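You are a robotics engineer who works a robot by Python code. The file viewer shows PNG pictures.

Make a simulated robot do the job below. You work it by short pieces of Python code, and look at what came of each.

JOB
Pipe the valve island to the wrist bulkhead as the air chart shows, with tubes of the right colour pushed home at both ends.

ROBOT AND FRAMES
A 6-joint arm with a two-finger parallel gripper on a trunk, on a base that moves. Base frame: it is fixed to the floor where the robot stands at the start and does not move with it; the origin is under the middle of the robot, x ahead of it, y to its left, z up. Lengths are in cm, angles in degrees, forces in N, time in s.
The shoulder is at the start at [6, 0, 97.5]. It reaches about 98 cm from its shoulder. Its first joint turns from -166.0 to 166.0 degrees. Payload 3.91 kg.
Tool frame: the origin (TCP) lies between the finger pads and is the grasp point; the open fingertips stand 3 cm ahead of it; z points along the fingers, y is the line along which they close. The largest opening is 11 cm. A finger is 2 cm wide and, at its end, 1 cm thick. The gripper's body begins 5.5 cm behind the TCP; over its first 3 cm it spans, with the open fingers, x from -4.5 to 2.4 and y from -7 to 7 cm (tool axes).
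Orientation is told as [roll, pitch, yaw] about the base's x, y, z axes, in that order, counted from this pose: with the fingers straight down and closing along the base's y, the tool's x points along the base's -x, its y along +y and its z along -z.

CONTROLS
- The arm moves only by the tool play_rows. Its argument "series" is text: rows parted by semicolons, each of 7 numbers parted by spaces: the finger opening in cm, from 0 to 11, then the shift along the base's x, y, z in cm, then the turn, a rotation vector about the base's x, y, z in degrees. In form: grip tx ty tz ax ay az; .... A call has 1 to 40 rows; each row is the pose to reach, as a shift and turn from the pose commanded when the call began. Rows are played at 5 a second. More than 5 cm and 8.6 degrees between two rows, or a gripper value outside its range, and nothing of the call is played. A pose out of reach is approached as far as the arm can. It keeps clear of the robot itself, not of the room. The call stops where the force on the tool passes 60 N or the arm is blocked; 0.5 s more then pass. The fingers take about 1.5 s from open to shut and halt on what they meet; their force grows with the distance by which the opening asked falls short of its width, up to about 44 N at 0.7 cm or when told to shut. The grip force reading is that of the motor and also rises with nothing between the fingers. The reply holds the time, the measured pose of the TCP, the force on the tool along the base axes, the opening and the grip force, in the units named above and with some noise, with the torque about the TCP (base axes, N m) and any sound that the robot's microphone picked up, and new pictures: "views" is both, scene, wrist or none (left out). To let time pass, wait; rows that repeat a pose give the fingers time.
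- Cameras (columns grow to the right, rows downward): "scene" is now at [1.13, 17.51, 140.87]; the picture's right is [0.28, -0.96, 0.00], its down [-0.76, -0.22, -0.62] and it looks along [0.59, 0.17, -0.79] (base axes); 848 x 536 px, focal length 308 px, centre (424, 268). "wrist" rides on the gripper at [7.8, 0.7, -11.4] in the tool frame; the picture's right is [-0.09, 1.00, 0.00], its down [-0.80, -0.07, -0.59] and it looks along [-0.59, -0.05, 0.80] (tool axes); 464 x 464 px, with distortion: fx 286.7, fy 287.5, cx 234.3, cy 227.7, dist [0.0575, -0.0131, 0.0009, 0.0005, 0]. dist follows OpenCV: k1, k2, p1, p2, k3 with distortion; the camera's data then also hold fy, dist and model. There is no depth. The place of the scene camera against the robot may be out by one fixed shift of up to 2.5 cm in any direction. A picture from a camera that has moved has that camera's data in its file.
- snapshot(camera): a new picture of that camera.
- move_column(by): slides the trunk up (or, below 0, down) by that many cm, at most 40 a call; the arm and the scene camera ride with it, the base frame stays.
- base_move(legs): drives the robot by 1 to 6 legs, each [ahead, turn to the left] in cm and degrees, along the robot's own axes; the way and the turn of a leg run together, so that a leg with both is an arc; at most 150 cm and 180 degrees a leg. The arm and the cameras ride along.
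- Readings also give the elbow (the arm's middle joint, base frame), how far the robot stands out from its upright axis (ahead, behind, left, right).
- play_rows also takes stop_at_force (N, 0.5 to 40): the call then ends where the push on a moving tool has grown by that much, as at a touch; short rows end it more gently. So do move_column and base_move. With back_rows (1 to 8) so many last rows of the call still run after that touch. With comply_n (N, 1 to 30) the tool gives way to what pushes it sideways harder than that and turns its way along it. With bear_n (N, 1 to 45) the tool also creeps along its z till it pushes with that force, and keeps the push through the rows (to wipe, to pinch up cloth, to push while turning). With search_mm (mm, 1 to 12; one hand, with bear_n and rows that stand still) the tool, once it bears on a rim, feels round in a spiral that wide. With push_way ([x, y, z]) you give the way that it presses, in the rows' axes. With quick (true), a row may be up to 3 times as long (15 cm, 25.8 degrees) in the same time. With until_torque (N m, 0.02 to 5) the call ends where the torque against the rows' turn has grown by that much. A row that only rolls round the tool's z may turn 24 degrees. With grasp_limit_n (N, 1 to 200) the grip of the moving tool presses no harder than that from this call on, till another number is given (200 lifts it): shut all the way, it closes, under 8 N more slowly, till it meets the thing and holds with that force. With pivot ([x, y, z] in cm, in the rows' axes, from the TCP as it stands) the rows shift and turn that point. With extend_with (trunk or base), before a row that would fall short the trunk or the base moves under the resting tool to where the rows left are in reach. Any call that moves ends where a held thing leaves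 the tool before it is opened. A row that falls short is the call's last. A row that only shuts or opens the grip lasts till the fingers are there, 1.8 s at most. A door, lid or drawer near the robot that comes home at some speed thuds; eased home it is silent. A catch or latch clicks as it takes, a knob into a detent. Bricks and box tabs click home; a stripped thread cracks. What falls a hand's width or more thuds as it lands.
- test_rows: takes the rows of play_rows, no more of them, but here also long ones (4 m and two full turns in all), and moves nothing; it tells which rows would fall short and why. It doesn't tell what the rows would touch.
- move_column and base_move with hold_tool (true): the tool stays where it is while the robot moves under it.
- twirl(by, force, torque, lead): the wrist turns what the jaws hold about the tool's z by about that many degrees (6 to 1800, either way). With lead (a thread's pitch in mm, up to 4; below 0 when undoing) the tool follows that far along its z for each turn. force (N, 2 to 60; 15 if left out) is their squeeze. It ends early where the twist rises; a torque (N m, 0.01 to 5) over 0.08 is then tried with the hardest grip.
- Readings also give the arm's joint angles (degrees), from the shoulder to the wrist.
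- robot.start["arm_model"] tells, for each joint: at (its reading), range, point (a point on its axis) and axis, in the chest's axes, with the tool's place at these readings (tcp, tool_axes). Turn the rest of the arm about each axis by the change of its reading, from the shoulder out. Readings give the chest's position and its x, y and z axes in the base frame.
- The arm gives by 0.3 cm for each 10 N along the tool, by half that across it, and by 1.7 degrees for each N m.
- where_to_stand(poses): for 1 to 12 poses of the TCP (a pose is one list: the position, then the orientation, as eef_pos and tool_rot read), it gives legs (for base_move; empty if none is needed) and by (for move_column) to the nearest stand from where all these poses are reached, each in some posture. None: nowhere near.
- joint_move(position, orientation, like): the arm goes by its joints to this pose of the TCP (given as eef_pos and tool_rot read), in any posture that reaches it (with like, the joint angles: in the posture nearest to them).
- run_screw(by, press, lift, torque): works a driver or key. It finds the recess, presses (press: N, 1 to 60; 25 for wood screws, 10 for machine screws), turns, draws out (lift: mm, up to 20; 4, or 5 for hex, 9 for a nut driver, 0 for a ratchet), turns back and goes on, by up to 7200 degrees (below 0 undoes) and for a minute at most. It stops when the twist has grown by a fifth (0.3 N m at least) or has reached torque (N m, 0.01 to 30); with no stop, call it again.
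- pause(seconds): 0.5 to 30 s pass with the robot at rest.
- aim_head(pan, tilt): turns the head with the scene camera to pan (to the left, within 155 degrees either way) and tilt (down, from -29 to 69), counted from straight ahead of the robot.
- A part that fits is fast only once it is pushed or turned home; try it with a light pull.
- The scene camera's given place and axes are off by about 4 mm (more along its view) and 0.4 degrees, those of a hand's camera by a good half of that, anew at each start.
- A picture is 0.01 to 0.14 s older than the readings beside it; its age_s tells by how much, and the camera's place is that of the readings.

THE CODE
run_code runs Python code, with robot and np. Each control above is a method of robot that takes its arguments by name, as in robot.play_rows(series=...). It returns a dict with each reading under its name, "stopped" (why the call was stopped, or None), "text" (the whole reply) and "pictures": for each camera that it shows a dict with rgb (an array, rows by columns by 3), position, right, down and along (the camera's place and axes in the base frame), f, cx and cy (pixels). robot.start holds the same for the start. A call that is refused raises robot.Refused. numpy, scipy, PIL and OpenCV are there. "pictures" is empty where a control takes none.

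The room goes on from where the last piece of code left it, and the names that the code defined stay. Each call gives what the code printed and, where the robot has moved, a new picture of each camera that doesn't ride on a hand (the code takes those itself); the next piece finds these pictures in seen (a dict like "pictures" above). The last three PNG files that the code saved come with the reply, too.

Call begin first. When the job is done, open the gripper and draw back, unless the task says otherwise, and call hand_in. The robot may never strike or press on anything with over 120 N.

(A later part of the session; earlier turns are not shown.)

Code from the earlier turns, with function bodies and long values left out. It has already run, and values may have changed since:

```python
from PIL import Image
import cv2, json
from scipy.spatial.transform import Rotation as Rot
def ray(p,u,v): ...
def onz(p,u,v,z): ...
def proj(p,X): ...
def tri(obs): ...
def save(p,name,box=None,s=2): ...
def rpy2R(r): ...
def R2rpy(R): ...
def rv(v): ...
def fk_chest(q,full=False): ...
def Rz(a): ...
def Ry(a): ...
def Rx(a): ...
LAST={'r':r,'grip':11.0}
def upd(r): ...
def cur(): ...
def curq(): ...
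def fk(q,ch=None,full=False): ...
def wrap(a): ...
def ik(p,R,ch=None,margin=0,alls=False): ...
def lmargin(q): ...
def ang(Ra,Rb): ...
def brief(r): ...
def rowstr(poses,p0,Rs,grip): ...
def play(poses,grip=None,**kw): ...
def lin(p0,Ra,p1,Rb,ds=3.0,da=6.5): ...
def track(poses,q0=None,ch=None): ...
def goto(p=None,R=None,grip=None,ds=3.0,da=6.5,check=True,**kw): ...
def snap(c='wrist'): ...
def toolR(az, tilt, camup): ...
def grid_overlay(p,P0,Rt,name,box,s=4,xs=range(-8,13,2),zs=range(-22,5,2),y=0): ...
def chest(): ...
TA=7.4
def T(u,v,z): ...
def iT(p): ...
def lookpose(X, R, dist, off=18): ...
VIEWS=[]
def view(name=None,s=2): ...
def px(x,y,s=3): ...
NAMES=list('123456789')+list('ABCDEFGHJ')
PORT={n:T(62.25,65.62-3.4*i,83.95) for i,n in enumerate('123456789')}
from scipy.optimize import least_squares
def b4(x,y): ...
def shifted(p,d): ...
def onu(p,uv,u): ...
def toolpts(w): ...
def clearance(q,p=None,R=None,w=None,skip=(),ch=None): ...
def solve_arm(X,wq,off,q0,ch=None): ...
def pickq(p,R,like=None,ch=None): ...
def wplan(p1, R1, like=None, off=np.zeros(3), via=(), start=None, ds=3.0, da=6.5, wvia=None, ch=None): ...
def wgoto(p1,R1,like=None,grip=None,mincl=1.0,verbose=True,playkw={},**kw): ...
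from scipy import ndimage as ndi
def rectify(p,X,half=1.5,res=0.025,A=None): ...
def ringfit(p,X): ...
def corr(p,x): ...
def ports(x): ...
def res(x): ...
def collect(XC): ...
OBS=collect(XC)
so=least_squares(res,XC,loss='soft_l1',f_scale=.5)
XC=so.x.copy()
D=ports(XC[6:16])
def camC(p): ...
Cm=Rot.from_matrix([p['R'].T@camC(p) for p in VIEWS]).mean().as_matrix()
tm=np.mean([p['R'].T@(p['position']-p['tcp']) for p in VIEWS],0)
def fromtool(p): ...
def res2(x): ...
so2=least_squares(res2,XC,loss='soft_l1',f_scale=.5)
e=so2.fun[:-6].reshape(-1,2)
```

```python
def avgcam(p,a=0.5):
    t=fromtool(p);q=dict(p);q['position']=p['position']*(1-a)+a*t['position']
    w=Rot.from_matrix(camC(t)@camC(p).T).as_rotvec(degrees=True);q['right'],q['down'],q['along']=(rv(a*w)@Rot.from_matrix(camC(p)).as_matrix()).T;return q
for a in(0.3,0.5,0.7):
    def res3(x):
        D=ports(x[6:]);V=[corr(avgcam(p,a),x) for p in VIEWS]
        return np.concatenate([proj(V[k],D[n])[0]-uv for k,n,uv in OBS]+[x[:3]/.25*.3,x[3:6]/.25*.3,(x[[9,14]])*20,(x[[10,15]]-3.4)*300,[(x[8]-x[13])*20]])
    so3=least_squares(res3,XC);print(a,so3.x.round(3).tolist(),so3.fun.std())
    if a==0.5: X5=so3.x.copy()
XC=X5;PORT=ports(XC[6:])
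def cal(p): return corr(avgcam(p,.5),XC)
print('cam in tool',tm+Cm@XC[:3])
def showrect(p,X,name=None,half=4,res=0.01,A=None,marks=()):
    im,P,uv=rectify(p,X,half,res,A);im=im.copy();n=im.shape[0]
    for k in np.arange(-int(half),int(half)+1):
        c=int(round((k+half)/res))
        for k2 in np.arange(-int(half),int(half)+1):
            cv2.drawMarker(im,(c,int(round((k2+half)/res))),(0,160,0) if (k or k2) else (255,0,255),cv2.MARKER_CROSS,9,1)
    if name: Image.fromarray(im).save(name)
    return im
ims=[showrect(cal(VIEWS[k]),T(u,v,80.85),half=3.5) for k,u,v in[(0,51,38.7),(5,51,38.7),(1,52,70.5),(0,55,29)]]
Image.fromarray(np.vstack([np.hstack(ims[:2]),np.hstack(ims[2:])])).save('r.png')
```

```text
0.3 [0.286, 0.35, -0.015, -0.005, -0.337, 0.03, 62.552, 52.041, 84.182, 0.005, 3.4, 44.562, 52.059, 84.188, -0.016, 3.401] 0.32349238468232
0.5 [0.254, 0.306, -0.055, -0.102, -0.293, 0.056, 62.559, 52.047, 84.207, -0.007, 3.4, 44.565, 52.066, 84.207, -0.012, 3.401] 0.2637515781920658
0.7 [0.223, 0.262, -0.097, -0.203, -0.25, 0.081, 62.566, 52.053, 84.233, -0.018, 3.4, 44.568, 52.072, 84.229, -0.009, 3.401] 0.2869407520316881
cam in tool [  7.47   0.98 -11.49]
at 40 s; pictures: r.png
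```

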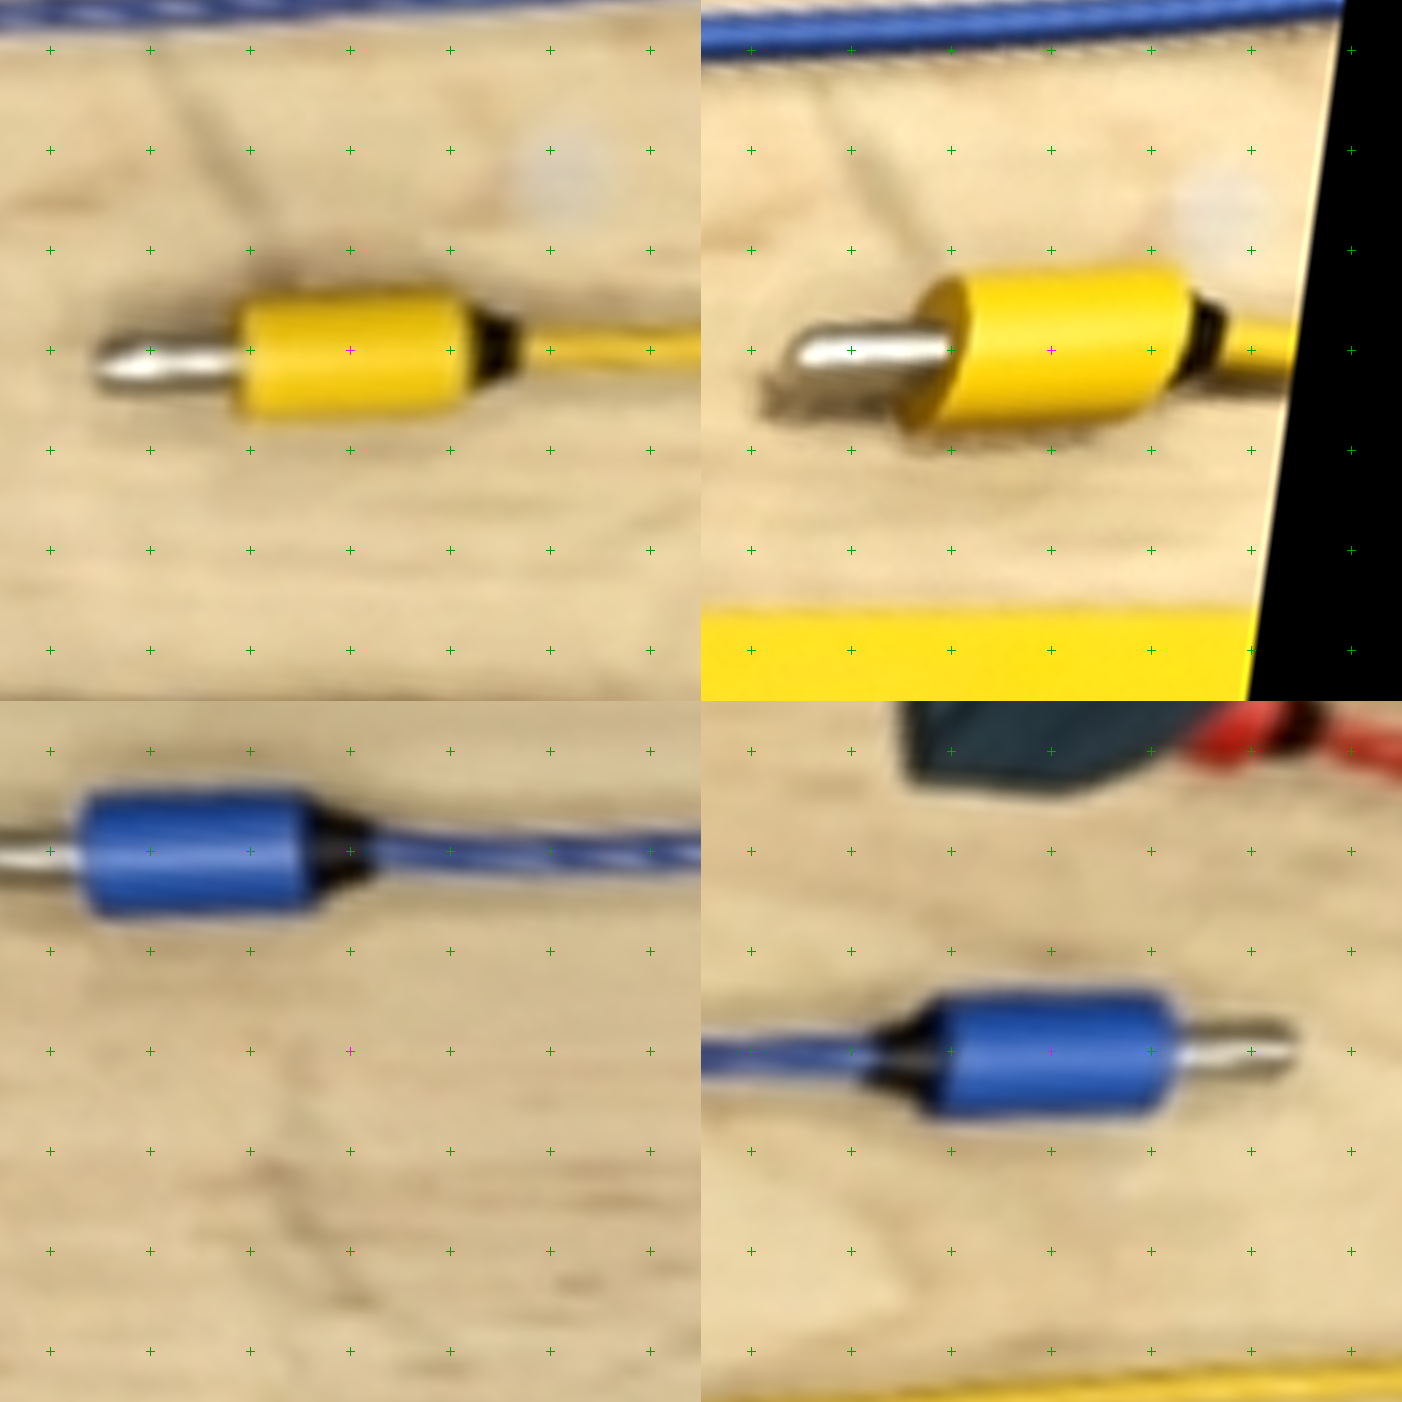

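```python
def toolcam(p=None):
    q=dict(p or VIEWS[0]);q['position']=tm+Cm@XC[:3];q['right'],q['down'],q['along']=(Cm@rv(XC[3:6])).T;return q
def draw(p,polys,box,s,cols=None):
    im=cv2.resize(np.ascontiguousarray(p['rgb'][box[1]:box[3],box[0]:box[2]]),None,fx=s,fy=s,interpolation=cv2.INTER_CUBIC)
    for i,P in enumerate(polys):
        u=((proj(p,P)-box[:2]+.5)*s-.5)
        cv2.polylines(im,[(u*8).astype(np.int32)],False,cols[i] if cols else (255,0,255),1,cv2.LINE_AA,3)
    return im
def fingerpolys(w):
    return [np.array([(1,sy*w/2,-3),(1,sy*w/2,3),(-1,sy*w/2,3),(-1,sy*w/2,-3)]) for sy in(-1,1)]+[np.array([(1,sy*w/2,3),(1,sy*(w/2+1),3),(1,sy*(w/2+1),.4)]) for sy in(-1,1)]
a=draw(toolcam(VIEWS[4]),fingerpolys(11),(60,140,420,270),4)
r=goto(grip=1.2);r=upd(robot.play_rows(series='1.2 0 0 0 0 0 0'));print(brief(r));p=view()
b=draw(toolcam(p),fingerpolys(r['grip_width']),(145,140,325,240),8)
Image.fromarray(np.vstack([a,b])).save('r.png')
```

```text
t=42.3 p=[41.02, 55.7, 99.62] rot=[0.2, 20.3, -172.5] F=[-0.2, 0.3, 0.3] mF=[0.19, 0.04, 0.05] T=[-0.03, 0.0, -0.01] w=1.21 gf=0.0 q=[-12.7, 18.8, 0.0, 101.3, -19.9, 47.2, -122.7] stop=None
at 43 s; pictures: scene, r.png
```

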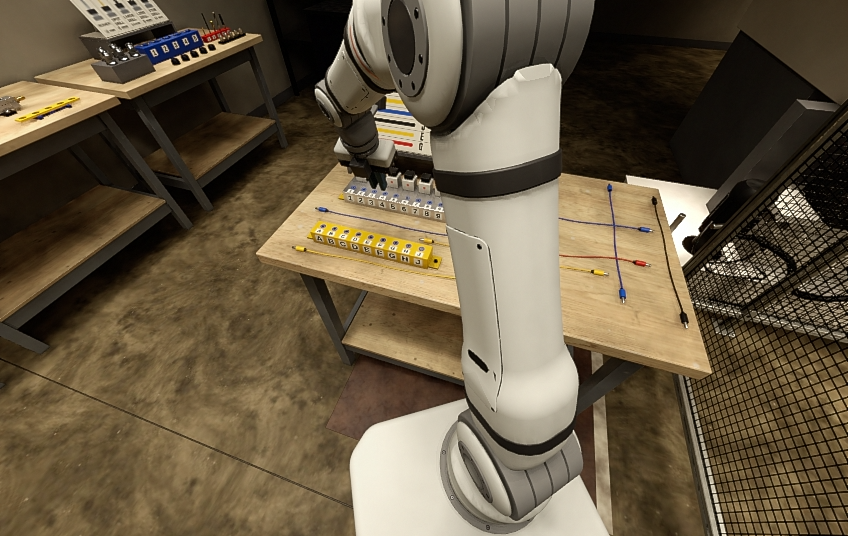

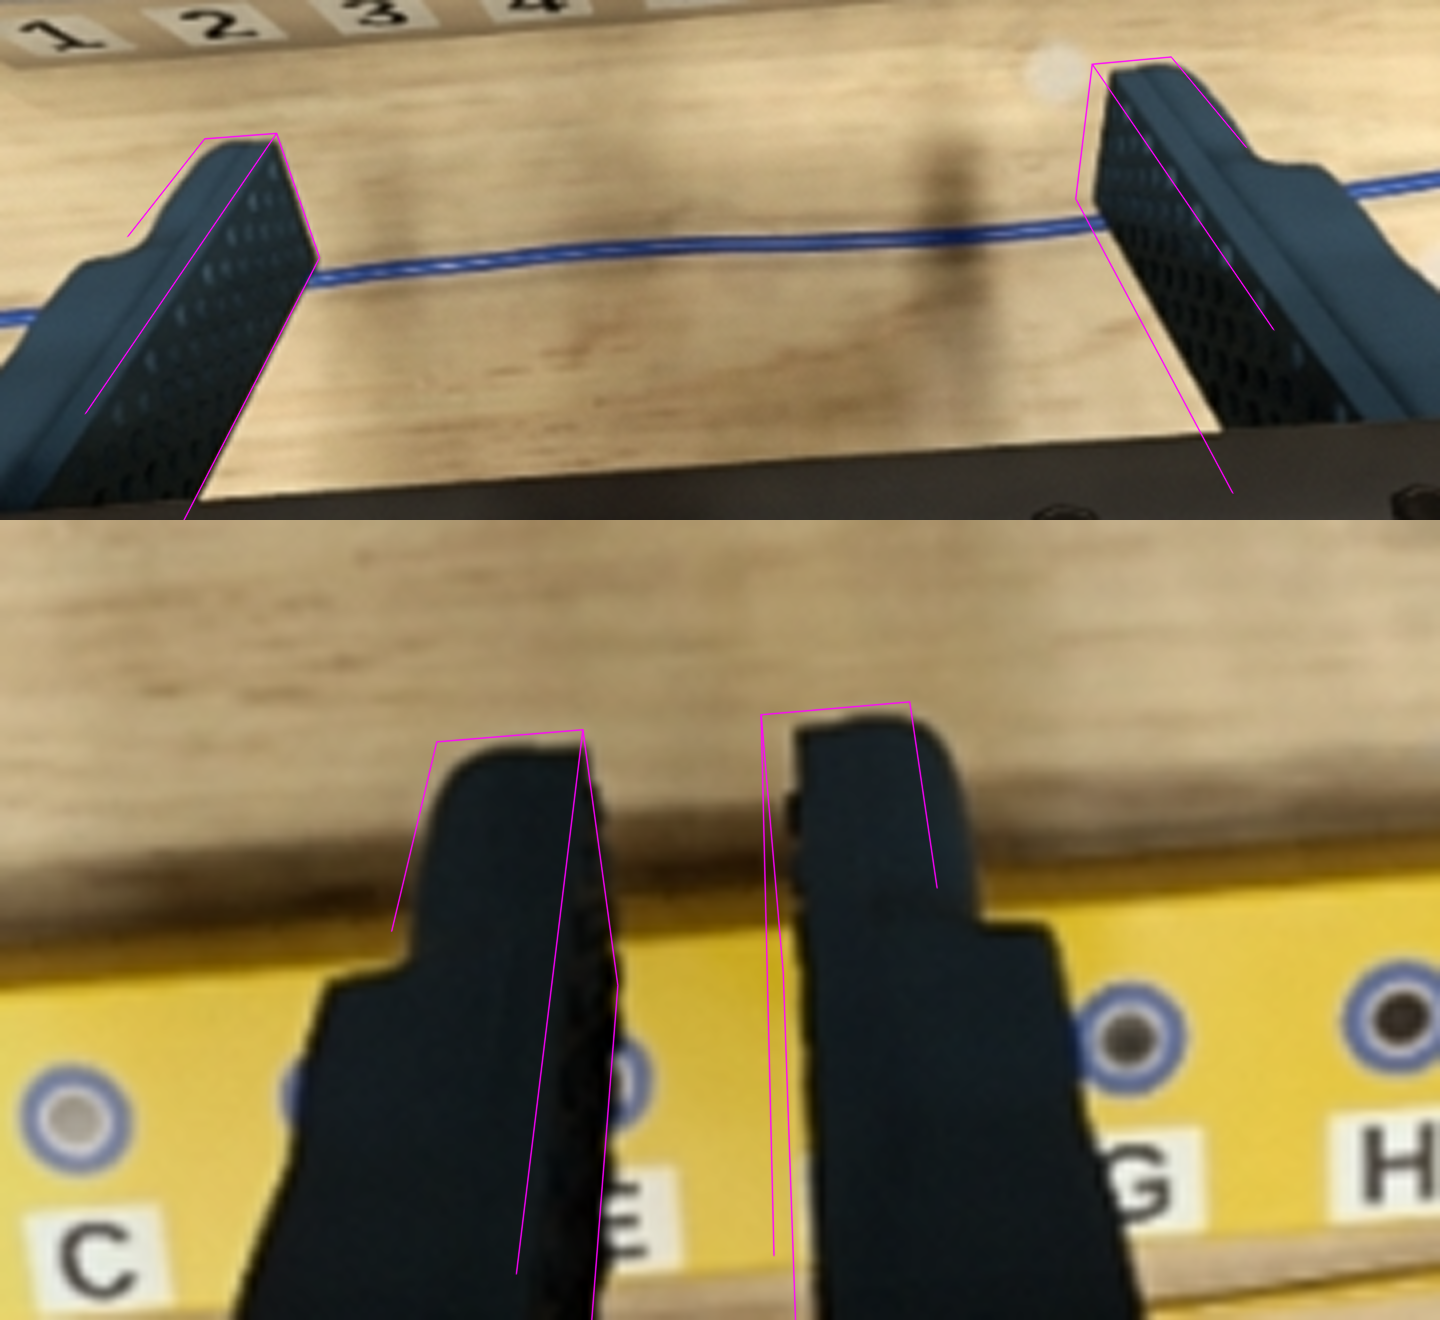

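```python
OFF=np.array([.58,0,2.58])
Rp=toolR(TA-90,45,False);pp=T(52,25,102)-Rp@OFF
print(ik(pp,Rp))
r=wgoto(pp,Rp,like=[0,0,0,0,-70,60,100],via=[T(48,38,106)],grip=3,mincl=4);print(brief(r))
Ri=toolR(TA,45,True);pi_=T(46,50,102)-Ri@OFF
poses,Q,cl,m=wplan(pi_,Ri,like=[0,0,0,0,110,-40,100],off=OFF);print(Q.round(0),cl,m)
print(robot.test_rows(series=rowstr(poses,*cur(),3))['text'])
```

```text
[array([  2.77,  23.3 ,   0.  ,  94.57, -37.81,  88.91, 129.96]), array([  2.77,  23.3 ,   0.  ,  94.57, 142.19, -88.91, -50.04])]
plan 50 rows, end q [  3.  23.   0.  95. -38.  89. 130.] clear (12.8, 'bulk', 'tip') margin 26.1
t=53.5 p=[48.16, 32.89, 104.21] rot=[0.1, -45.4, -82.9] F=[0.0, -0.1, 0.3] mF=None T=[-0.03, -0.01, -0.03] w=3.04 gf=0.0 q=[2.7, 23.4, 0.0, 94.9, -38.1, 88.9, 130.5] stop=None
[[  4.  22.   0.  95. -34.  86. 129.]
 [  5.  20.   0.  96. -30.  83. 129.]
 [  6.  18.   0.  96. -26.  79. 128.]
 [  7.  16.   0.  97. -22.  76. 127.]
 [  8.  14.   0.  99. -18.  73. 126.]
 [  9.  13.   0. 100. -14.  69. 125.]
 [ 11.  11.   0. 102.  -9.  65. 124.]
 [ 12.   9.   0. 104.  -4.  61. 123.]
 [ 13.   8.   0. 107.   1.  57. 122.]
 [ 14.   6.   0. 109.   6.  53. 121.]
 [ 15.   5.   0. 112.  11.  49. 120.]
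 [ 15.   3.   0. 115.  17.  44. 119.]
 [ 15.   2.   0. 118.  23.  39. 118.]
 [ 14.   1.   0. 121.  29.  34. 117.]
 [ 13.  -1.   0. 124.  35.  28. 115.]
 [ 11.  -2.   0. 127.  42.  22. 114.]
 [  9.  -2.   0. 130.  50.  16. 112.]
 [  5.  -3.   0. 132.  59.   8. 110.]
 [  0.  -2.   0. 133.  68.   1. 108.]
 [ -5.  -2.   0. 133.  77.  -7. 106.]
 [-10.  -0.   0. 131.  86. -14. 105.]
 [-14.   2.   0. 129.  95. -22. 103.]
 [-18.   4.   0. 125. 104. -29. 101.]
 [-21.   7.   0. 121. 112. -36.  99.]
 [-23.   9.   0. 117. 119. -42.  98.]
 [-24.  10.   0. 115. 121. -43.  97.]] (16.41, 'bulk', 'tip') 14.419707113521469
every row is in reach
at 54 s; pictures: scene
```

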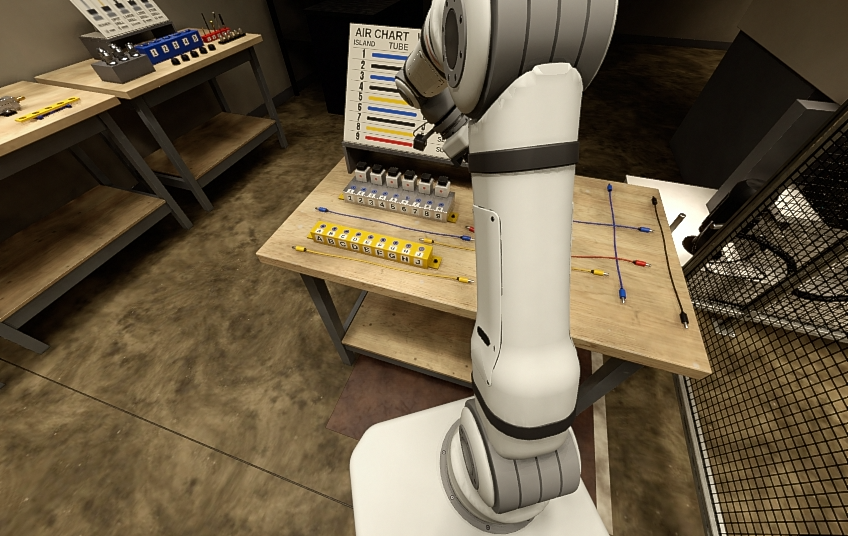

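```python
r=play(poses,3);print(brief(r))
r=wgoto(pp,Rp,like=[0,0,0,0,-40,80,130],off=OFF,mincl=4);print(brief(r))
```

```text
t=59.3 p=[36.87, 55.24, 103.48] rot=[0.1, 45.0, -172.6] F=[-0.8, 0.3, 0.5] mF=None T=[-0.04, 0.03, 0.02] w=3.04 gf=0.1 q=[-23.9, 10.1, 0.0, 115.1, 121.1, -43.6, 97.3] stop=None
plan 26 rows, end q [  3.  23.   0.  95. -38.  89. 130.] clear (16.45, 'bulk', 'tip') margin 14.3
t=64.9 p=[48.08, 32.86, 104.09] rot=[-0.1, -45.0, -82.7] F=[0.2, 0.4, 0.0] mF=None T=[-0.01, -0.02, 0.03] w=3.04 gf=0.1 q=[2.8, 23.4, 0.0, 94.7, -37.7, 88.8, 130.1] stop=None
at 65 s; pictures: scene
```

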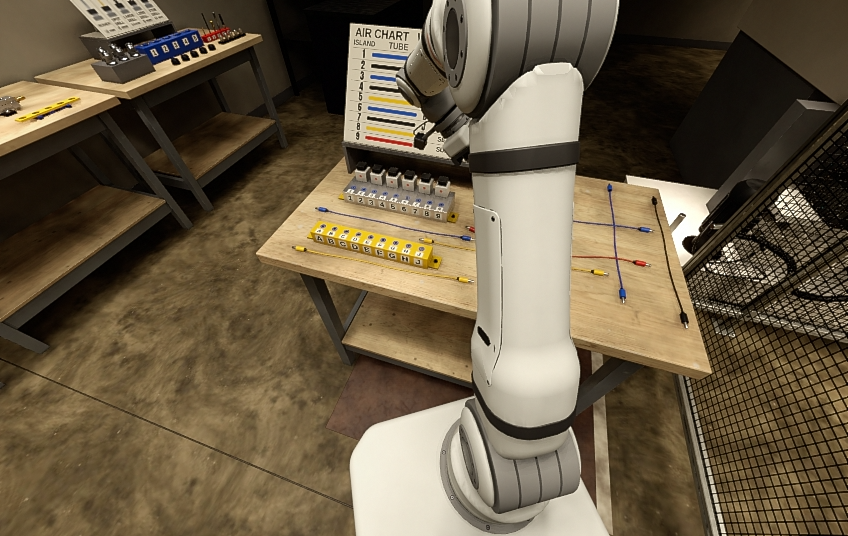

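```python
ZT=80.2
def circ(c,a,r,n=20):
    e1=np.cross(a,[0.3,0.2,1]);e1/=np.linalg.norm(e1);e2=np.cross(a,e1);t=np.linspace(0,2*np.pi,n+1)[:,None]
    return c+r*(np.cos(t)*e1+np.sin(t)*e2)
PARTS={'sleeve':((-1.1,.6),(1.1,.6)),'stem':((1.1,.28),(2.6,.28)),'cone':((-1.8,.25),(-1.1,.55)),'tube':((-2.6,.2),(-1.8,.2))}
def hull(p,c,a,part):
    (s0,r0),(s1,r1)=PARTS[part];uv=proj(p,np.vstack([circ(c+s0*a,a,r0,24),circ(c+s1*a,a,r1,24)]))
    return uv[cv2.convexHull(uv.astype(np.float32),returnPoints=False)[:,0]]
def sdist(H,G):
    E=np.roll(H,-1,0)-H;L=np.linalg.norm(E,axis=1);k=L>1e-6;N=np.stack([E[k,1],-E[k,0]],1)/L[k,None]
    if ((H.mean(0)-H[k][0])@N[0])>0: N=-N
    return (G@N.T-(H[k]*N).sum(1)).max(1)
def colmap(im,col):
    im=im.astype(np.float32);R_,G_,B_=im[...,0],im[...,1],im[...,2];S=im.sum(2)+20
    if col=='blue': return np.clip(((B_-R_)/S+0.12)/0.3,0,1)
    if col=='red': return np.clip(((R_-G_)/S-0.08)/0.25,0,1)
    if col=='yellow': return np.clip(((G_-B_)/S-0.12)/0.18,0,1)
    w=np.median(im.max(2)[:240]);return np.clip((0.75*w-im.max(2))/(0.45*w),0,1)
def avec(az,el=0):
    a=np.radians(az+TA);e=np.radians(el);return np.array([np.cos(a)*np.cos(e),np.sin(a)*np.cos(e),np.sin(e)])
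def plugfit(p,u,v,az,col,z=None,span=1.5):
    z=ZT+.6 if z is None else z
    M=colmap(p['rgb'],col);parts=['sleeve','cone','tube'] if col=='black' else ['sleeve','tube']
    c0=proj(p,T(u,v,z))[0];rad=(3.0+span)*p['f']/np.linalg.norm(T(u,v,z)-p['position'])*1.2
    xs=np.arange(max(0,int(c0[0]-rad)),min(M.shape[1],int(c0[0]+rad)));ys=np.arange(max(0,int(c0[1]-rad)),min(M.shape[0],int(c0[1]+rad)))
    G=np.stack(np.meshgrid(xs,ys),-1).reshape(-1,2).astype(float);m=M[np.ix_(ys,xs)].ravel()
    def model(x,soft=.5):
        d=np.min([sdist(hull(p,T(x[0],x[1],z),avec(x[2]),k),G) for k in parts],0);return 1/(1+np.exp(np.clip(d/soft,-30,30)))
    best=min(((((model([u+du,v+dv,az],1)-m)**2).sum(),du,dv) for du in np.arange(-span,span+.01,.5) for dv in np.arange(-span,span+.01,.5)))
    x=np.array([u+best[1],v+best[2],az])
    for soft in(1.2,.5): x=least_squares(lambda x:model(x,soft)-m,x,x_scale=[.1,.1,3],diff_step=1e-4).x
    mm=model(x);return x,float((mm*m).sum()/mm.sum())
def plugdraw(p,c,a,name=None,half=45,s=8,extra=()):
    c0=proj(p,c)[0].astype(int);H,W=p['rgb'].shape[:2];x0=int(np.clip(c0[0]-half,0,W-2*half));y0=int(np.clip(c0[1]-half,0,H-2*half));box=np.array([x0,y0,x0+2*half,y0+2*half])
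    im=draw(p,list(extra),box,s,[(0,255,255)]*len(extra))
    for k in('sleeve','stem','cone'):
        u=(hull(p,c,a,k)-box[:2]+.5)*s-.5;cv2.polylines(im,[(u*8).astype(np.int32)],True,(0,255,0),1,cv2.LINE_AA,3)
    if name: Image.fromarray(im).save(name)
    return im
def sbs(name,*ims):
    h=max(i.shape[0] for i in ims);Image.fromarray(np.hstack([np.pad(i,((0,h-i.shape[0]),(0,4),(0,0))) for i in ims])).save(name)
def big(p,s=2,box=(0,0,464,280)): return cv2.resize(np.ascontiguousarray(p['rgb'][box[1]:box[3],box[0]:box[2]]),None,fx=s,fy=s,interpolation=cv2.INTER_CUBIC)
x,sc=plugfit(cal(VIEWS[1]),52.9,72,90,'blue');print(x,sc)
R=toolR(TA+x[2],10,False);p=lookpose(T(x[0],x[1],ZT+.6),R,22,off=16);print(iT(p),ik(p,R))
r=wgoto(p,R,like=[0,0,0,0,0,70,-50],via=[T(50,60,103)],grip=6,mincl=2);print(brief(r))
V=cal(view());x,sc=plugfit(V,*x,'blue');print(x,sc)
sbs('r.png',big(V),plugdraw(V,T(x[0],x[1],ZT+.6),avec(x[2])))
```

```text
[53.99 72.01 90.29] 0.8787709300259309
[54.03 70.57 89.92] [array([-14.73,  55.96,   0.  ,  50.05,   7.38,  66.78, -45.38])]
plan 31 rows, end q [-15.  56.   0.  50.   7.  67. -45.] clear (4.15, 'isl', 'tip') margin 26.8
t=72.2 p=[44.5, 77.22, 89.93] rot=[0.2, -10.1, 97.6] F=[-0.2, -0.7, 0.6] mF=None T=[-0.01, 0.0, -0.03] w=6.0 gf=0.1 q=[-14.7, 56.3, 0.0, 49.6, 7.6, 67.1, -45.5] stop=None
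[53.95 72.22 90.44] 0.8950346240787858
at 73 s; pictures: scene, r.png
```

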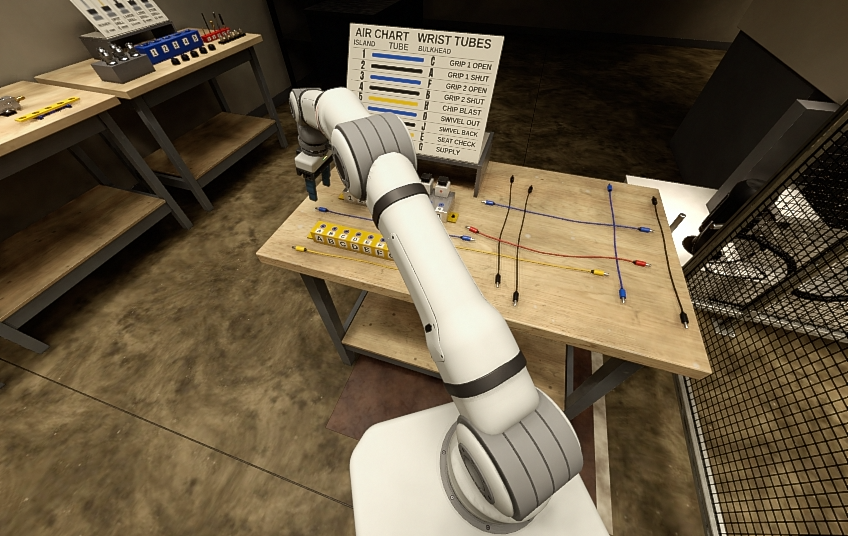

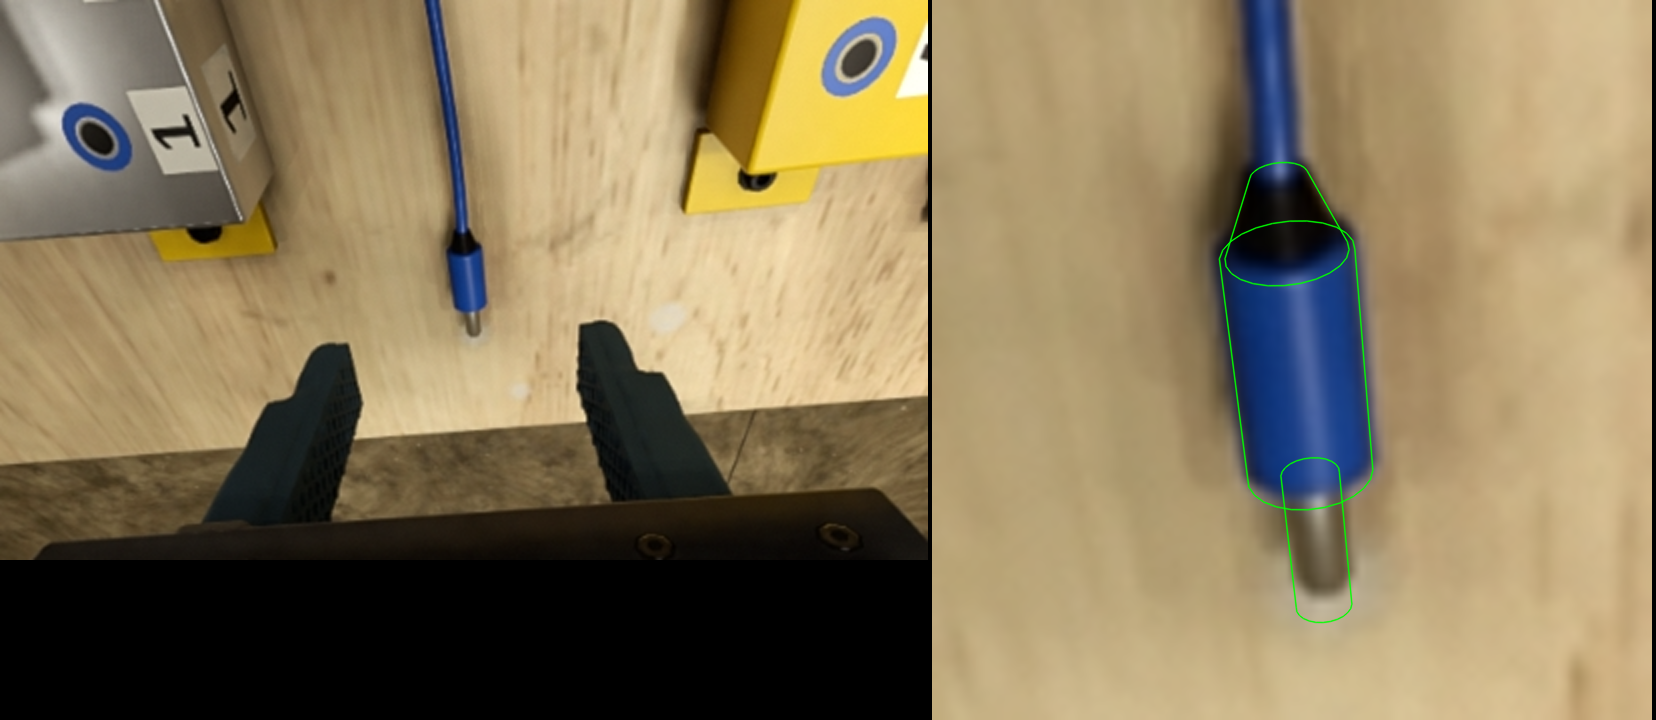

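```python
PARTS['stem']=((1.1,.28),(2.5,.28))
def plugfit(p,u,v,az,col,z=None,span=1.5,fitz=False):
    z=ZT+.6 if z is None else z
    M=colmap(p['rgb'],col);parts=['sleeve','cone','tube'] if col=='black' else ['sleeve','tube']
    c0=proj(p,T(u,v,z))[0];rad=(2.8+span)*p['f']/np.linalg.norm(T(u,v,z)-p['position'])*1.1
    xs=np.arange(max(0,int(c0[0]-rad)),min(M.shape[1],int(c0[0]+rad)));ys=np.arange(max(0,int(c0[1]-rad)),min(M.shape[0],int(c0[1]+rad)))
    G=np.stack(np.meshgrid(xs,ys),-1).reshape(-1,2).astype(float);m=M[np.ix_(ys,xs)].ravel()
    behind=(T(u,v,z)-p['position'])@avec(az)>0
    def model(x,soft=.5):
        c,a=T(x[0],x[1],z),avec(x[2])
        d=np.min([sdist(hull(p,c,a,k),G) for k in parts],0)
        if col!='black' and behind: d=np.maximum(d,-sdist(hull(p,c,a,'cone'),G))
        return 1/(1+np.exp(np.clip(d/soft,-30,30)))
    best=min(((((model([u+du,v+dv,az],1)-m)**2).sum(),du,dv) for du in np.arange(-span,span+.01,.5) for dv in np.arange(-span,span+.01,.5)))
    x=np.array([u+best[1],v+best[2],az])
    for soft in(1.2,.5): x=least_squares(lambda x:model(x,soft)-m,x,x_scale=[.1,.1,3],diff_step=1e-4).x
    mm=model(x);return x,float((mm*m).sum()/mm.sum())
x,sc=plugfit(V,*x,'blue',span=.5);print(x,sc)
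YOFF=0.11;SFOOT=-0.6
def grasp_pose(x,h,tilt=45):
    R=toolR(TA+x[2],tilt,False);foot=T(x[0],x[1],ZT+h)+SFOOT*avec(x[2])
    return foot-R@[1,YOFF,3],R
def fine(p,R,n=2,tol=.04,**kw):
    for i in range(n):
        p0,Ra=cur()
        if np.linalg.norm(p-p0)<tol and ang(R,Ra)<.25: break
        r=goto(p,R,check=False,**kw)
    return LAST['r']
p,R=grasp_pose(x,1.6)
r=wgoto(p,R,grip=3.2,mincl=.8,off=OFF,ds=2);r=fine(p,R,1);print(p,brief(r))
V2=cal(view())
sbs('r.png',big(V2),plugdraw(V2,T(x[0],x[1],ZT+.6),avec(x[2])))
```

```text
[53.95 71.99 90.16] 0.938478405298348
plan 7 rows, end q [  -8.   50.    0.   80.   65.   36. -100.] clear (1.27, 'isl', 'fing') margin 50.6
[44.61 76.36 84.63] t=75.2 p=[44.44, 76.27, 84.85] rot=[-0.7, -44.9, 98.1] F=[-0.7, 0.7, -0.5] mF=None T=[0.02, -0.01, 0.01] w=3.22 gf=0.1 q=[-7.8, 49.9, 0.0, 80.4, 65.7, 35.9, -100.8] stop=None
at 76 s; pictures: scene, r.png
```

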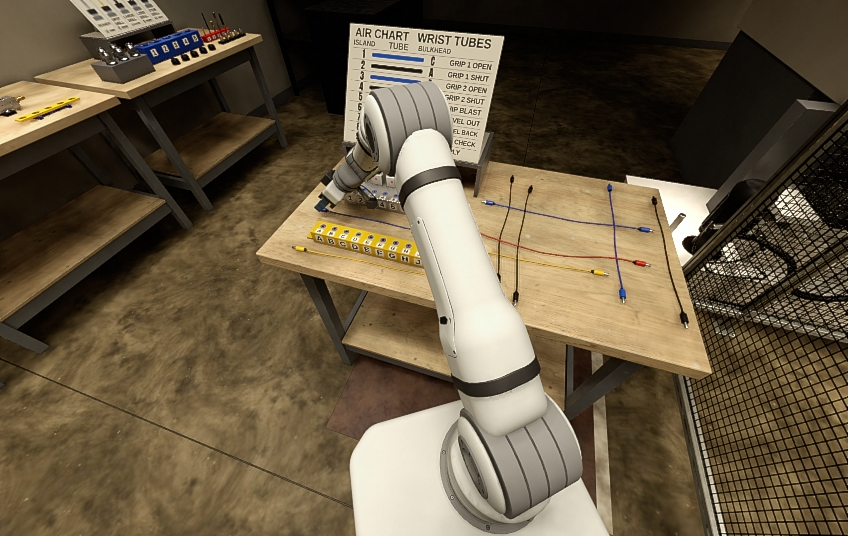

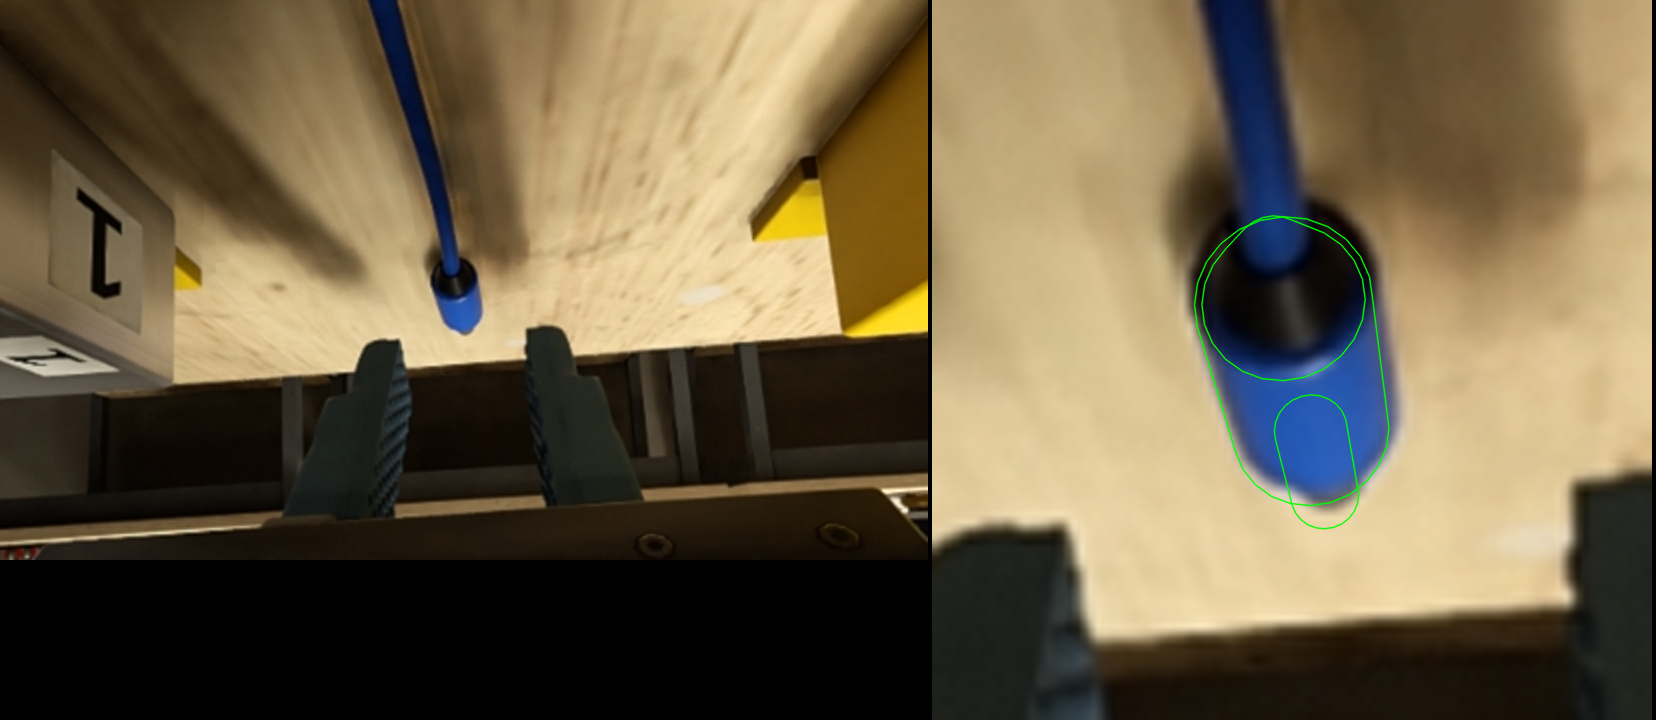

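```python
def rel(d,w=(0,0,0),n=1,grip=None,hold=0,**kw):
    g=LAST['grip'] if grip is None else grip;LAST['grip']=g;d=np.array(d,float);w=np.array(w,float)
    rows=[' '.join('%.3f'%x for x in [g,*(d*k/n),*(w*k/n)]) for k in list(range(1,n+1))+[n]*hold]
    return upd(robot.play_rows(series=';'.join(rows),**kw))
def blob(p):
    M=colmap(p['rgb'],'blue')[135:175,205:255];yy,xx=np.mgrid[135:175,205:255];M=np.clip(M-.3,0,1);return np.array([(M*xx).sum(),(M*yy).sum()])/M.sum()
print(cur()[0],R2rpy(cur()[1]))
tot=np.zeros(3)
for d in [(0,0,0),(0,0,0),(.1,0,0),(.1,0,0),(-.1,0,0),(-.1,0,0),(-.1,0,0),(.1,0,0),(0,0,.1),(0,0,-.1),(0,0,-.1),(0,0,.1)]:
    r=rel(d);tot+=d;a=np.array(r['eef_pos'])-tot;r2=upd(robot.pause(seconds=.5));p_=snap()
    print(d,a,r['tool_rot'],'|',np.array(r2['eef_pos'])-tot,r2['tool_rot'],'cam',p_['position']-tot,'blob',blob(p_))
```

```text
[44.47 76.24 84.83] [ -0.7 -44.9  98.1]
(0, 0, 0) [44.47 76.24 84.83] [-0.6, -44.9, 98.1] | [44.47 76.24 84.83] [-0.6, -44.9, 98.1] cam [45.5  62.58 87.38] blob [229.33 151.67]
(0, 0, 0) [44.47 76.24 84.83] [-0.6, -44.9, 98.1] | [44.47 76.24 84.83] [-0.7, -44.9, 98.1] cam [45.5  62.58 87.39] blob [229.33 151.57]
(0.1, 0, 0) [44.46 76.38 84.8 ] [-0.6, -44.9, 98.1] | [44.46 76.37 84.79] [-0.6, -44.9, 98.1] cam [45.48 62.78 87.37] blob [231.17 150.76]
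(0.1, 0, 0) [44.3  76.33 84.81] [-0.7, -44.9, 98.1] | [44.3  76.33 84.8 ] [-0.6, -44.9, 98.0] cam [45.54 62.69 87.25] blob [231.87 151.32]
(-0.1, 0, 0) [44.39 76.34 84.8 ] [-0.6, -44.9, 98.1] | [44.43 76.38 84.83] [-0.7, -44.9, 98.1] cam [45.46 62.75 87.3 ] blob [231.46 151.27]
(-0.1, 0, 0) [44.44 76.3  84.82] [-0.7, -44.9, 98.1] | [44.44 76.31 84.8 ] [-0.6, -44.9, 98.1] cam [45.72 62.76 87.44] blob [230.17 150.91]
(-0.1, 0, 0) [44.44 76.41 84.75] [-0.6, -44.9, 98.0] | [44.43 76.41 84.76] [-0.7, -44.9, 98.1] cam [45.59 62.8  87.36] blob [228.8  151.09]
(0.1, 0, 0) [44.34 76.41 84.76] [-0.7, -44.9, 98.1] | [44.33 76.41 84.75] [-0.6, -44.9, 98.1] cam [45.49 62.8  87.35] blob [228.76 151.12]
(0, 0, 0.1) [44.72 76.45 84.71] [-0.7, -44.9, 98.1] | [44.72 76.44 84.69] [-0.6, -44.9, 98.1] cam [45.56 62.81 87.24] blob [230.69 150.56]
(0, 0, -0.1) [44.72 76.44 84.79] [-0.7, -44.9, 98.1] | [44.47 76.45 84.76] [-0.6, -44.9, 98.1] cam [45.57 62.82 87.3 ] blob [230.91 150.81]
(0, 0, -0.1) [44.39 76.28 84.83] [-0.7, -44.9, 98.0] | [44.39 76.28 84.84] [-0.6, -44.9, 98.1] cam [45.52 62.93 87.27] blob [229.47 152.21]
(0, 0, 0.1) [44.43 76.24 84.72] [-0.6, -44.9, 98.0] | [44.43 76.24 84.73] [-0.7, -44.9, 98.1] cam [45.61 62.85 87.37] blob [229.78 151.59]
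at 86 s; pictures: scene
```

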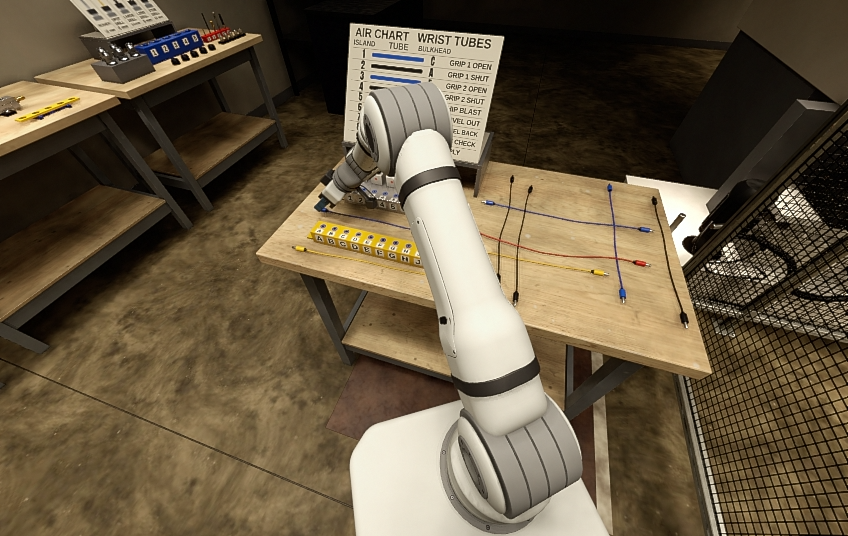

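```python
EST={'p':np.array([44.44,76.35,84.79]),'R':cur()[1],'vp':.03**2,'vr':.2**2,'seen':None,'seenc':None}
def cur(): return EST['p'].copy(),EST['R'].copy()
def fuse(p,R,sp=.09,sr=.25):
    k=EST['vp']/(EST['vp']+sp**2);e=p-EST['p']
    if np.linalg.norm(e)>0.6: k=1;EST['vp']=sp**2;print('estimate jumped',e)
    else: EST['vp']*=1-k
    EST['p']=EST['p']+k*e
    w=Rot.from_matrix(R@EST['R'].T).as_rotvec(degrees=True);k=EST['vr']/(EST['vr']+sr**2)
    if np.linalg.norm(w)>2: k=1;EST['vr']=sr**2;print('estimate turned',w)
    else: EST['vr']*=1-k
    EST['R']=Rot.from_matrix(rv(k*w)@EST['R']).as_matrix()
def after(r,p=None,R=None,lost=False):
    upd(r);pm,Rm=np.array(r['eef_pos'],float),rpy2R(r['tool_rot'])
    if lost or r['stopped']:
        EST['p']=pm;EST['vp']=.09**2;EST['vr']+=.1**2
        if R is None or ang(R,EST['R'])<.01: 
            vp=EST['vp'];fuse(pm,Rm);EST['vp']=vp
        else: EST['R']=Rm;EST['vr']=.25**2
    elif p is not None:
        d=np.linalg.norm(p-EST['p']);a=ang(R,EST['R'])
        EST['p'],EST['R']=p.copy(),R.copy();EST['vp']+=min(.03,.01+.003*d+.001*a)**2;EST['vr']+=min(.08,.01+.005*d+.002*a)**2
        if d>.02 or a>.1: fuse(pm,Rm)
    return r
def play(poses,grip=None,**kw):
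    if grip is None: grip=LAST['grip']
    LAST['grip']=grip;i=0
    while i<len(poses):
        p0,Rs=cur();j=i
        while j<len(poses) and j-i<40 and ang(Rs,poses[j][1])<160: j+=1
        r=robot.play_rows(series=rowstr(poses[i:j],p0,Rs,grip),**kw);after(r,*poses[j-1])
        if r['stopped']: print('STOPPED',r['stopped']);return r
        i=j
    return r
def rel(d,w=(0,0,0),n=1,grip=None,hold=0,**kw):
    g=LAST['grip'] if grip is None else grip;LAST['grip']=g;d=np.array(d,float);w=np.array(w,float)
    rows=[' '.join('%.3f'%x for x in [g,*(d*k/n),*(w*k/n)]) for k in list(range(1,n+1))+[n]*hold]
    p0,Ra=cur();r=robot.play_rows(series=';'.join(rows),**kw)
    return after(r,p0+d,rv(w)@Ra,lost=('bear_n' in kw or 'comply_n' in kw))
TMS=[p['R'].T@(p['position']-p['tcp']) for p in VIEWS]
def view(name=None,s=2,wait=True):
    if wait: upd(robot.pause(seconds=0.5))
    p=dict(snap());p['raw']=(p['position'],camC(p))
    if EST['seenc'] is None or np.linalg.norm(EST['seenc']-p['position'])>.03:
        Rc=Rot.from_matrix(camC(p)@Cm.T).as_matrix();fuse(p['position']-EST['R']@tm,Rc,sp=.11);EST['seenc']=p['position']
    p['tcp'],p['R']=cur();p['w']=LAST['r']['grip_width'];q=corr(fromtool(p),XC);VIEWS.append(q)
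    if name: save(p,name,box=(0,0,464,280),s=s)
    return q
def force(t=1.0): return np.array(upd(robot.pause(seconds=t))['mean force'])
p,R=grasp_pose(x,0.8);r=goto(p,R,ds=.5);print(brief(r));F0=force();print(F0)
for k in range(12):
    r=rel([0,0,-.1],hold=3);h=(cur()[0]+cur()[1]@[1,0,3])[2]-ZT;print(round(h,2),r['mean force'])
    if r['mean force'][2]-F0[2]>1.2: break
V2=view();sbs('r.png',big(V2),plugdraw(V2,T(x[0],x[1],ZT+.6),avec(x[2])))
```

```text
t=87.0 p=[44.71, 76.42, 83.86] rot=[0.3, -45.2, 97.4] F=[-0.4, 0.3, -0.3] mF=None T=[0.02, -0.02, 0.0] w=3.22 gf=0.1 q=[-7.5, 51.1, 0.0, 79.7, 66.6, 36.5, -101.7] stop=None
[ 0.17 -0.22 -0.02]
0.71 [0.25, 0.23, -0.22]
0.6 [-0.07, -0.13, -0.19]
0.49 [-0.02, -0.24, 0.22]
0.39 [0.29, -0.08, 0.0]
0.26 [-0.02, -0.08, -0.12]
0.15 [0.35, 0.32, -0.13]
0.04 [-0.27, 0.06, -0.11]
-0.06 [0.29, 0.1, -0.18]
-0.16 [-0.07, -0.08, -0.11]
-0.25 [-0.45, -0.4, 0.14]
-0.34 [-0.28, 0.03, 2.96]
at 99 s; pictures: scene, r.png
```

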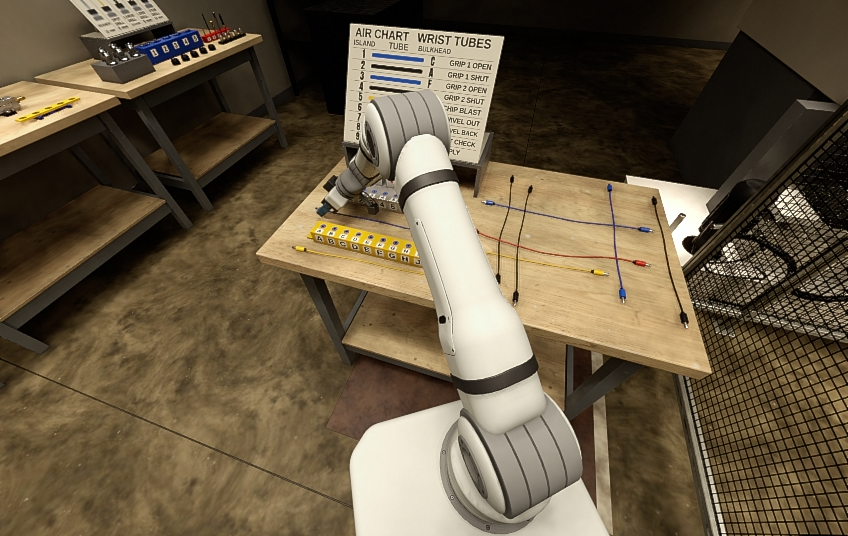

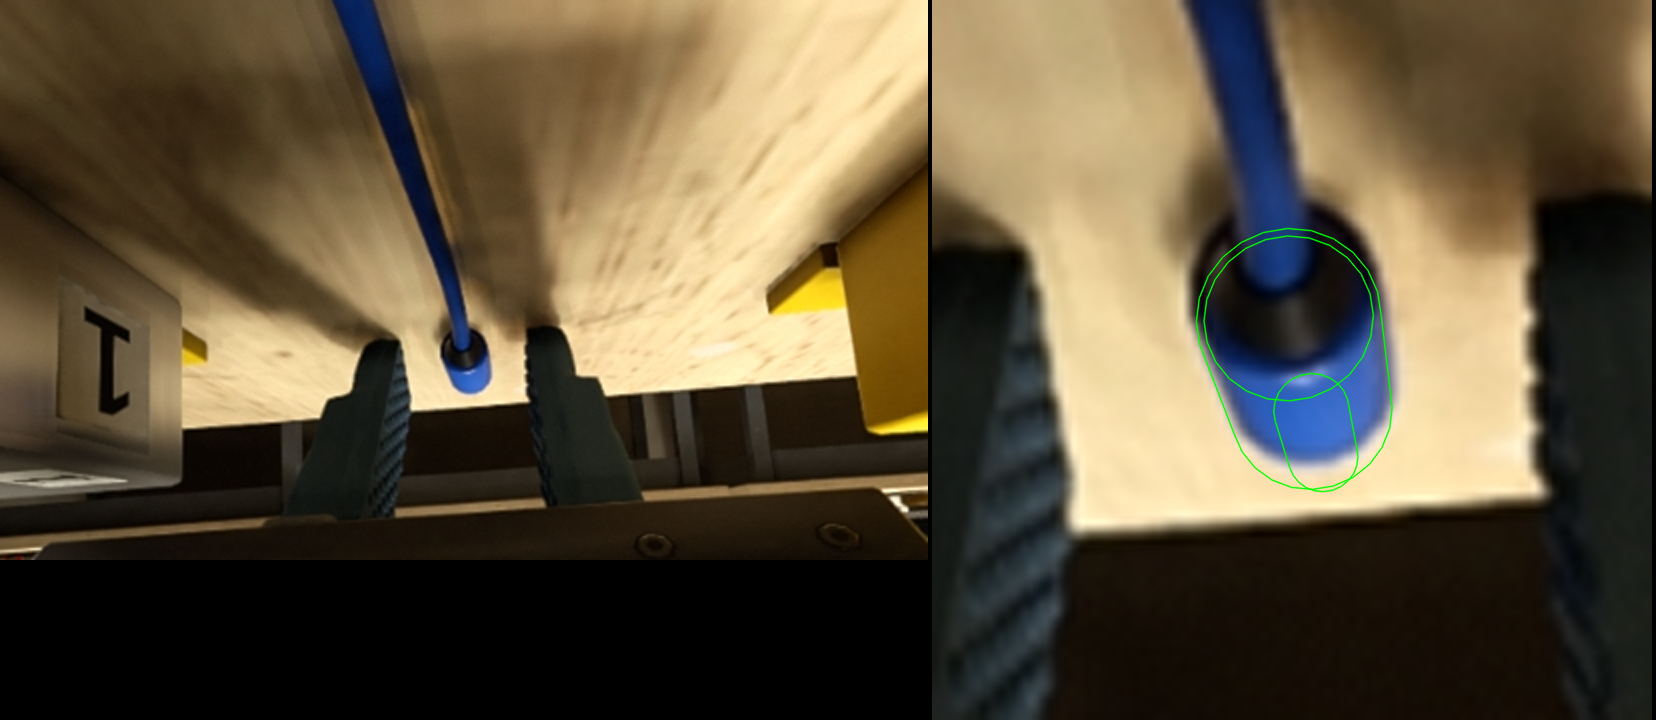

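```python
ZT=80.0
x2,sc=plugfit(V,*x,'blue',span=.5);print(x2,sc)
r=rel([0,0,.12],hold=3);print(brief(r))
pg,Rg=cur()
r=rel([0,0,0],grip=0,hold=4);print(brief(r))
V3=view()
cT=Rg.T@(T(x2[0],x2[1],ZT+.6)-pg);aT=Rg.T@avec(x2[2]);print('in tool',cT,aT)
r=rel([0,0,3],n=3,hold=2);print(brief(r))
V4=view()
sbs('r.png',plugdraw(toolcam(V3),cT,aT),plugdraw(toolcam(V4),cT,aT));save(V4,'w.png',s=2)
```

```text
[53.96 72.1  90.14] 0.9423157973657785
t=99.4 p=[44.7, 76.45, 82.82] rot=[0.2, -45.2, 97.4] F=[-0.9, -0.3, 1.3] mF=[-0.55, -0.15, 1.24] T=[0.02, 0.02, 0.04] w=3.18 gf=0.2 q=[-7.5, 51.9, 0.0, 80.0, 68.0, 36.1, -103.4] stop=None
t=101.2 p=[44.72, 76.45, 82.82] rot=[0.2, -45.3, 97.4] F=[0.8, 0.2, 1.6] mF=[0.45, -0.13, 0.79] T=[0.0, 0.0, 0.03] w=1.15 gf=43.8 q=[-7.5, 51.9, 0.0, 80.0, 68.0, 36.0, -103.4] stop=None
in tool [0.08 0.17 3.06] [-0.7   0.    0.71]
t=102.8 p=[44.62, 76.41, 85.72] rot=[0.2, -45.2, 97.4] F=[0.6, -0.2, -0.5] mF=[-0.56, 0.1, -0.4] T=[-0.07, 0.02, -0.03] w=1.15 gf=43.9 q=[-7.5, 49.4, 0.0, 79.7, 64.5, 37.2, -99.0] stop=None
at 103 s; pictures: scene, r.png, w.png
```

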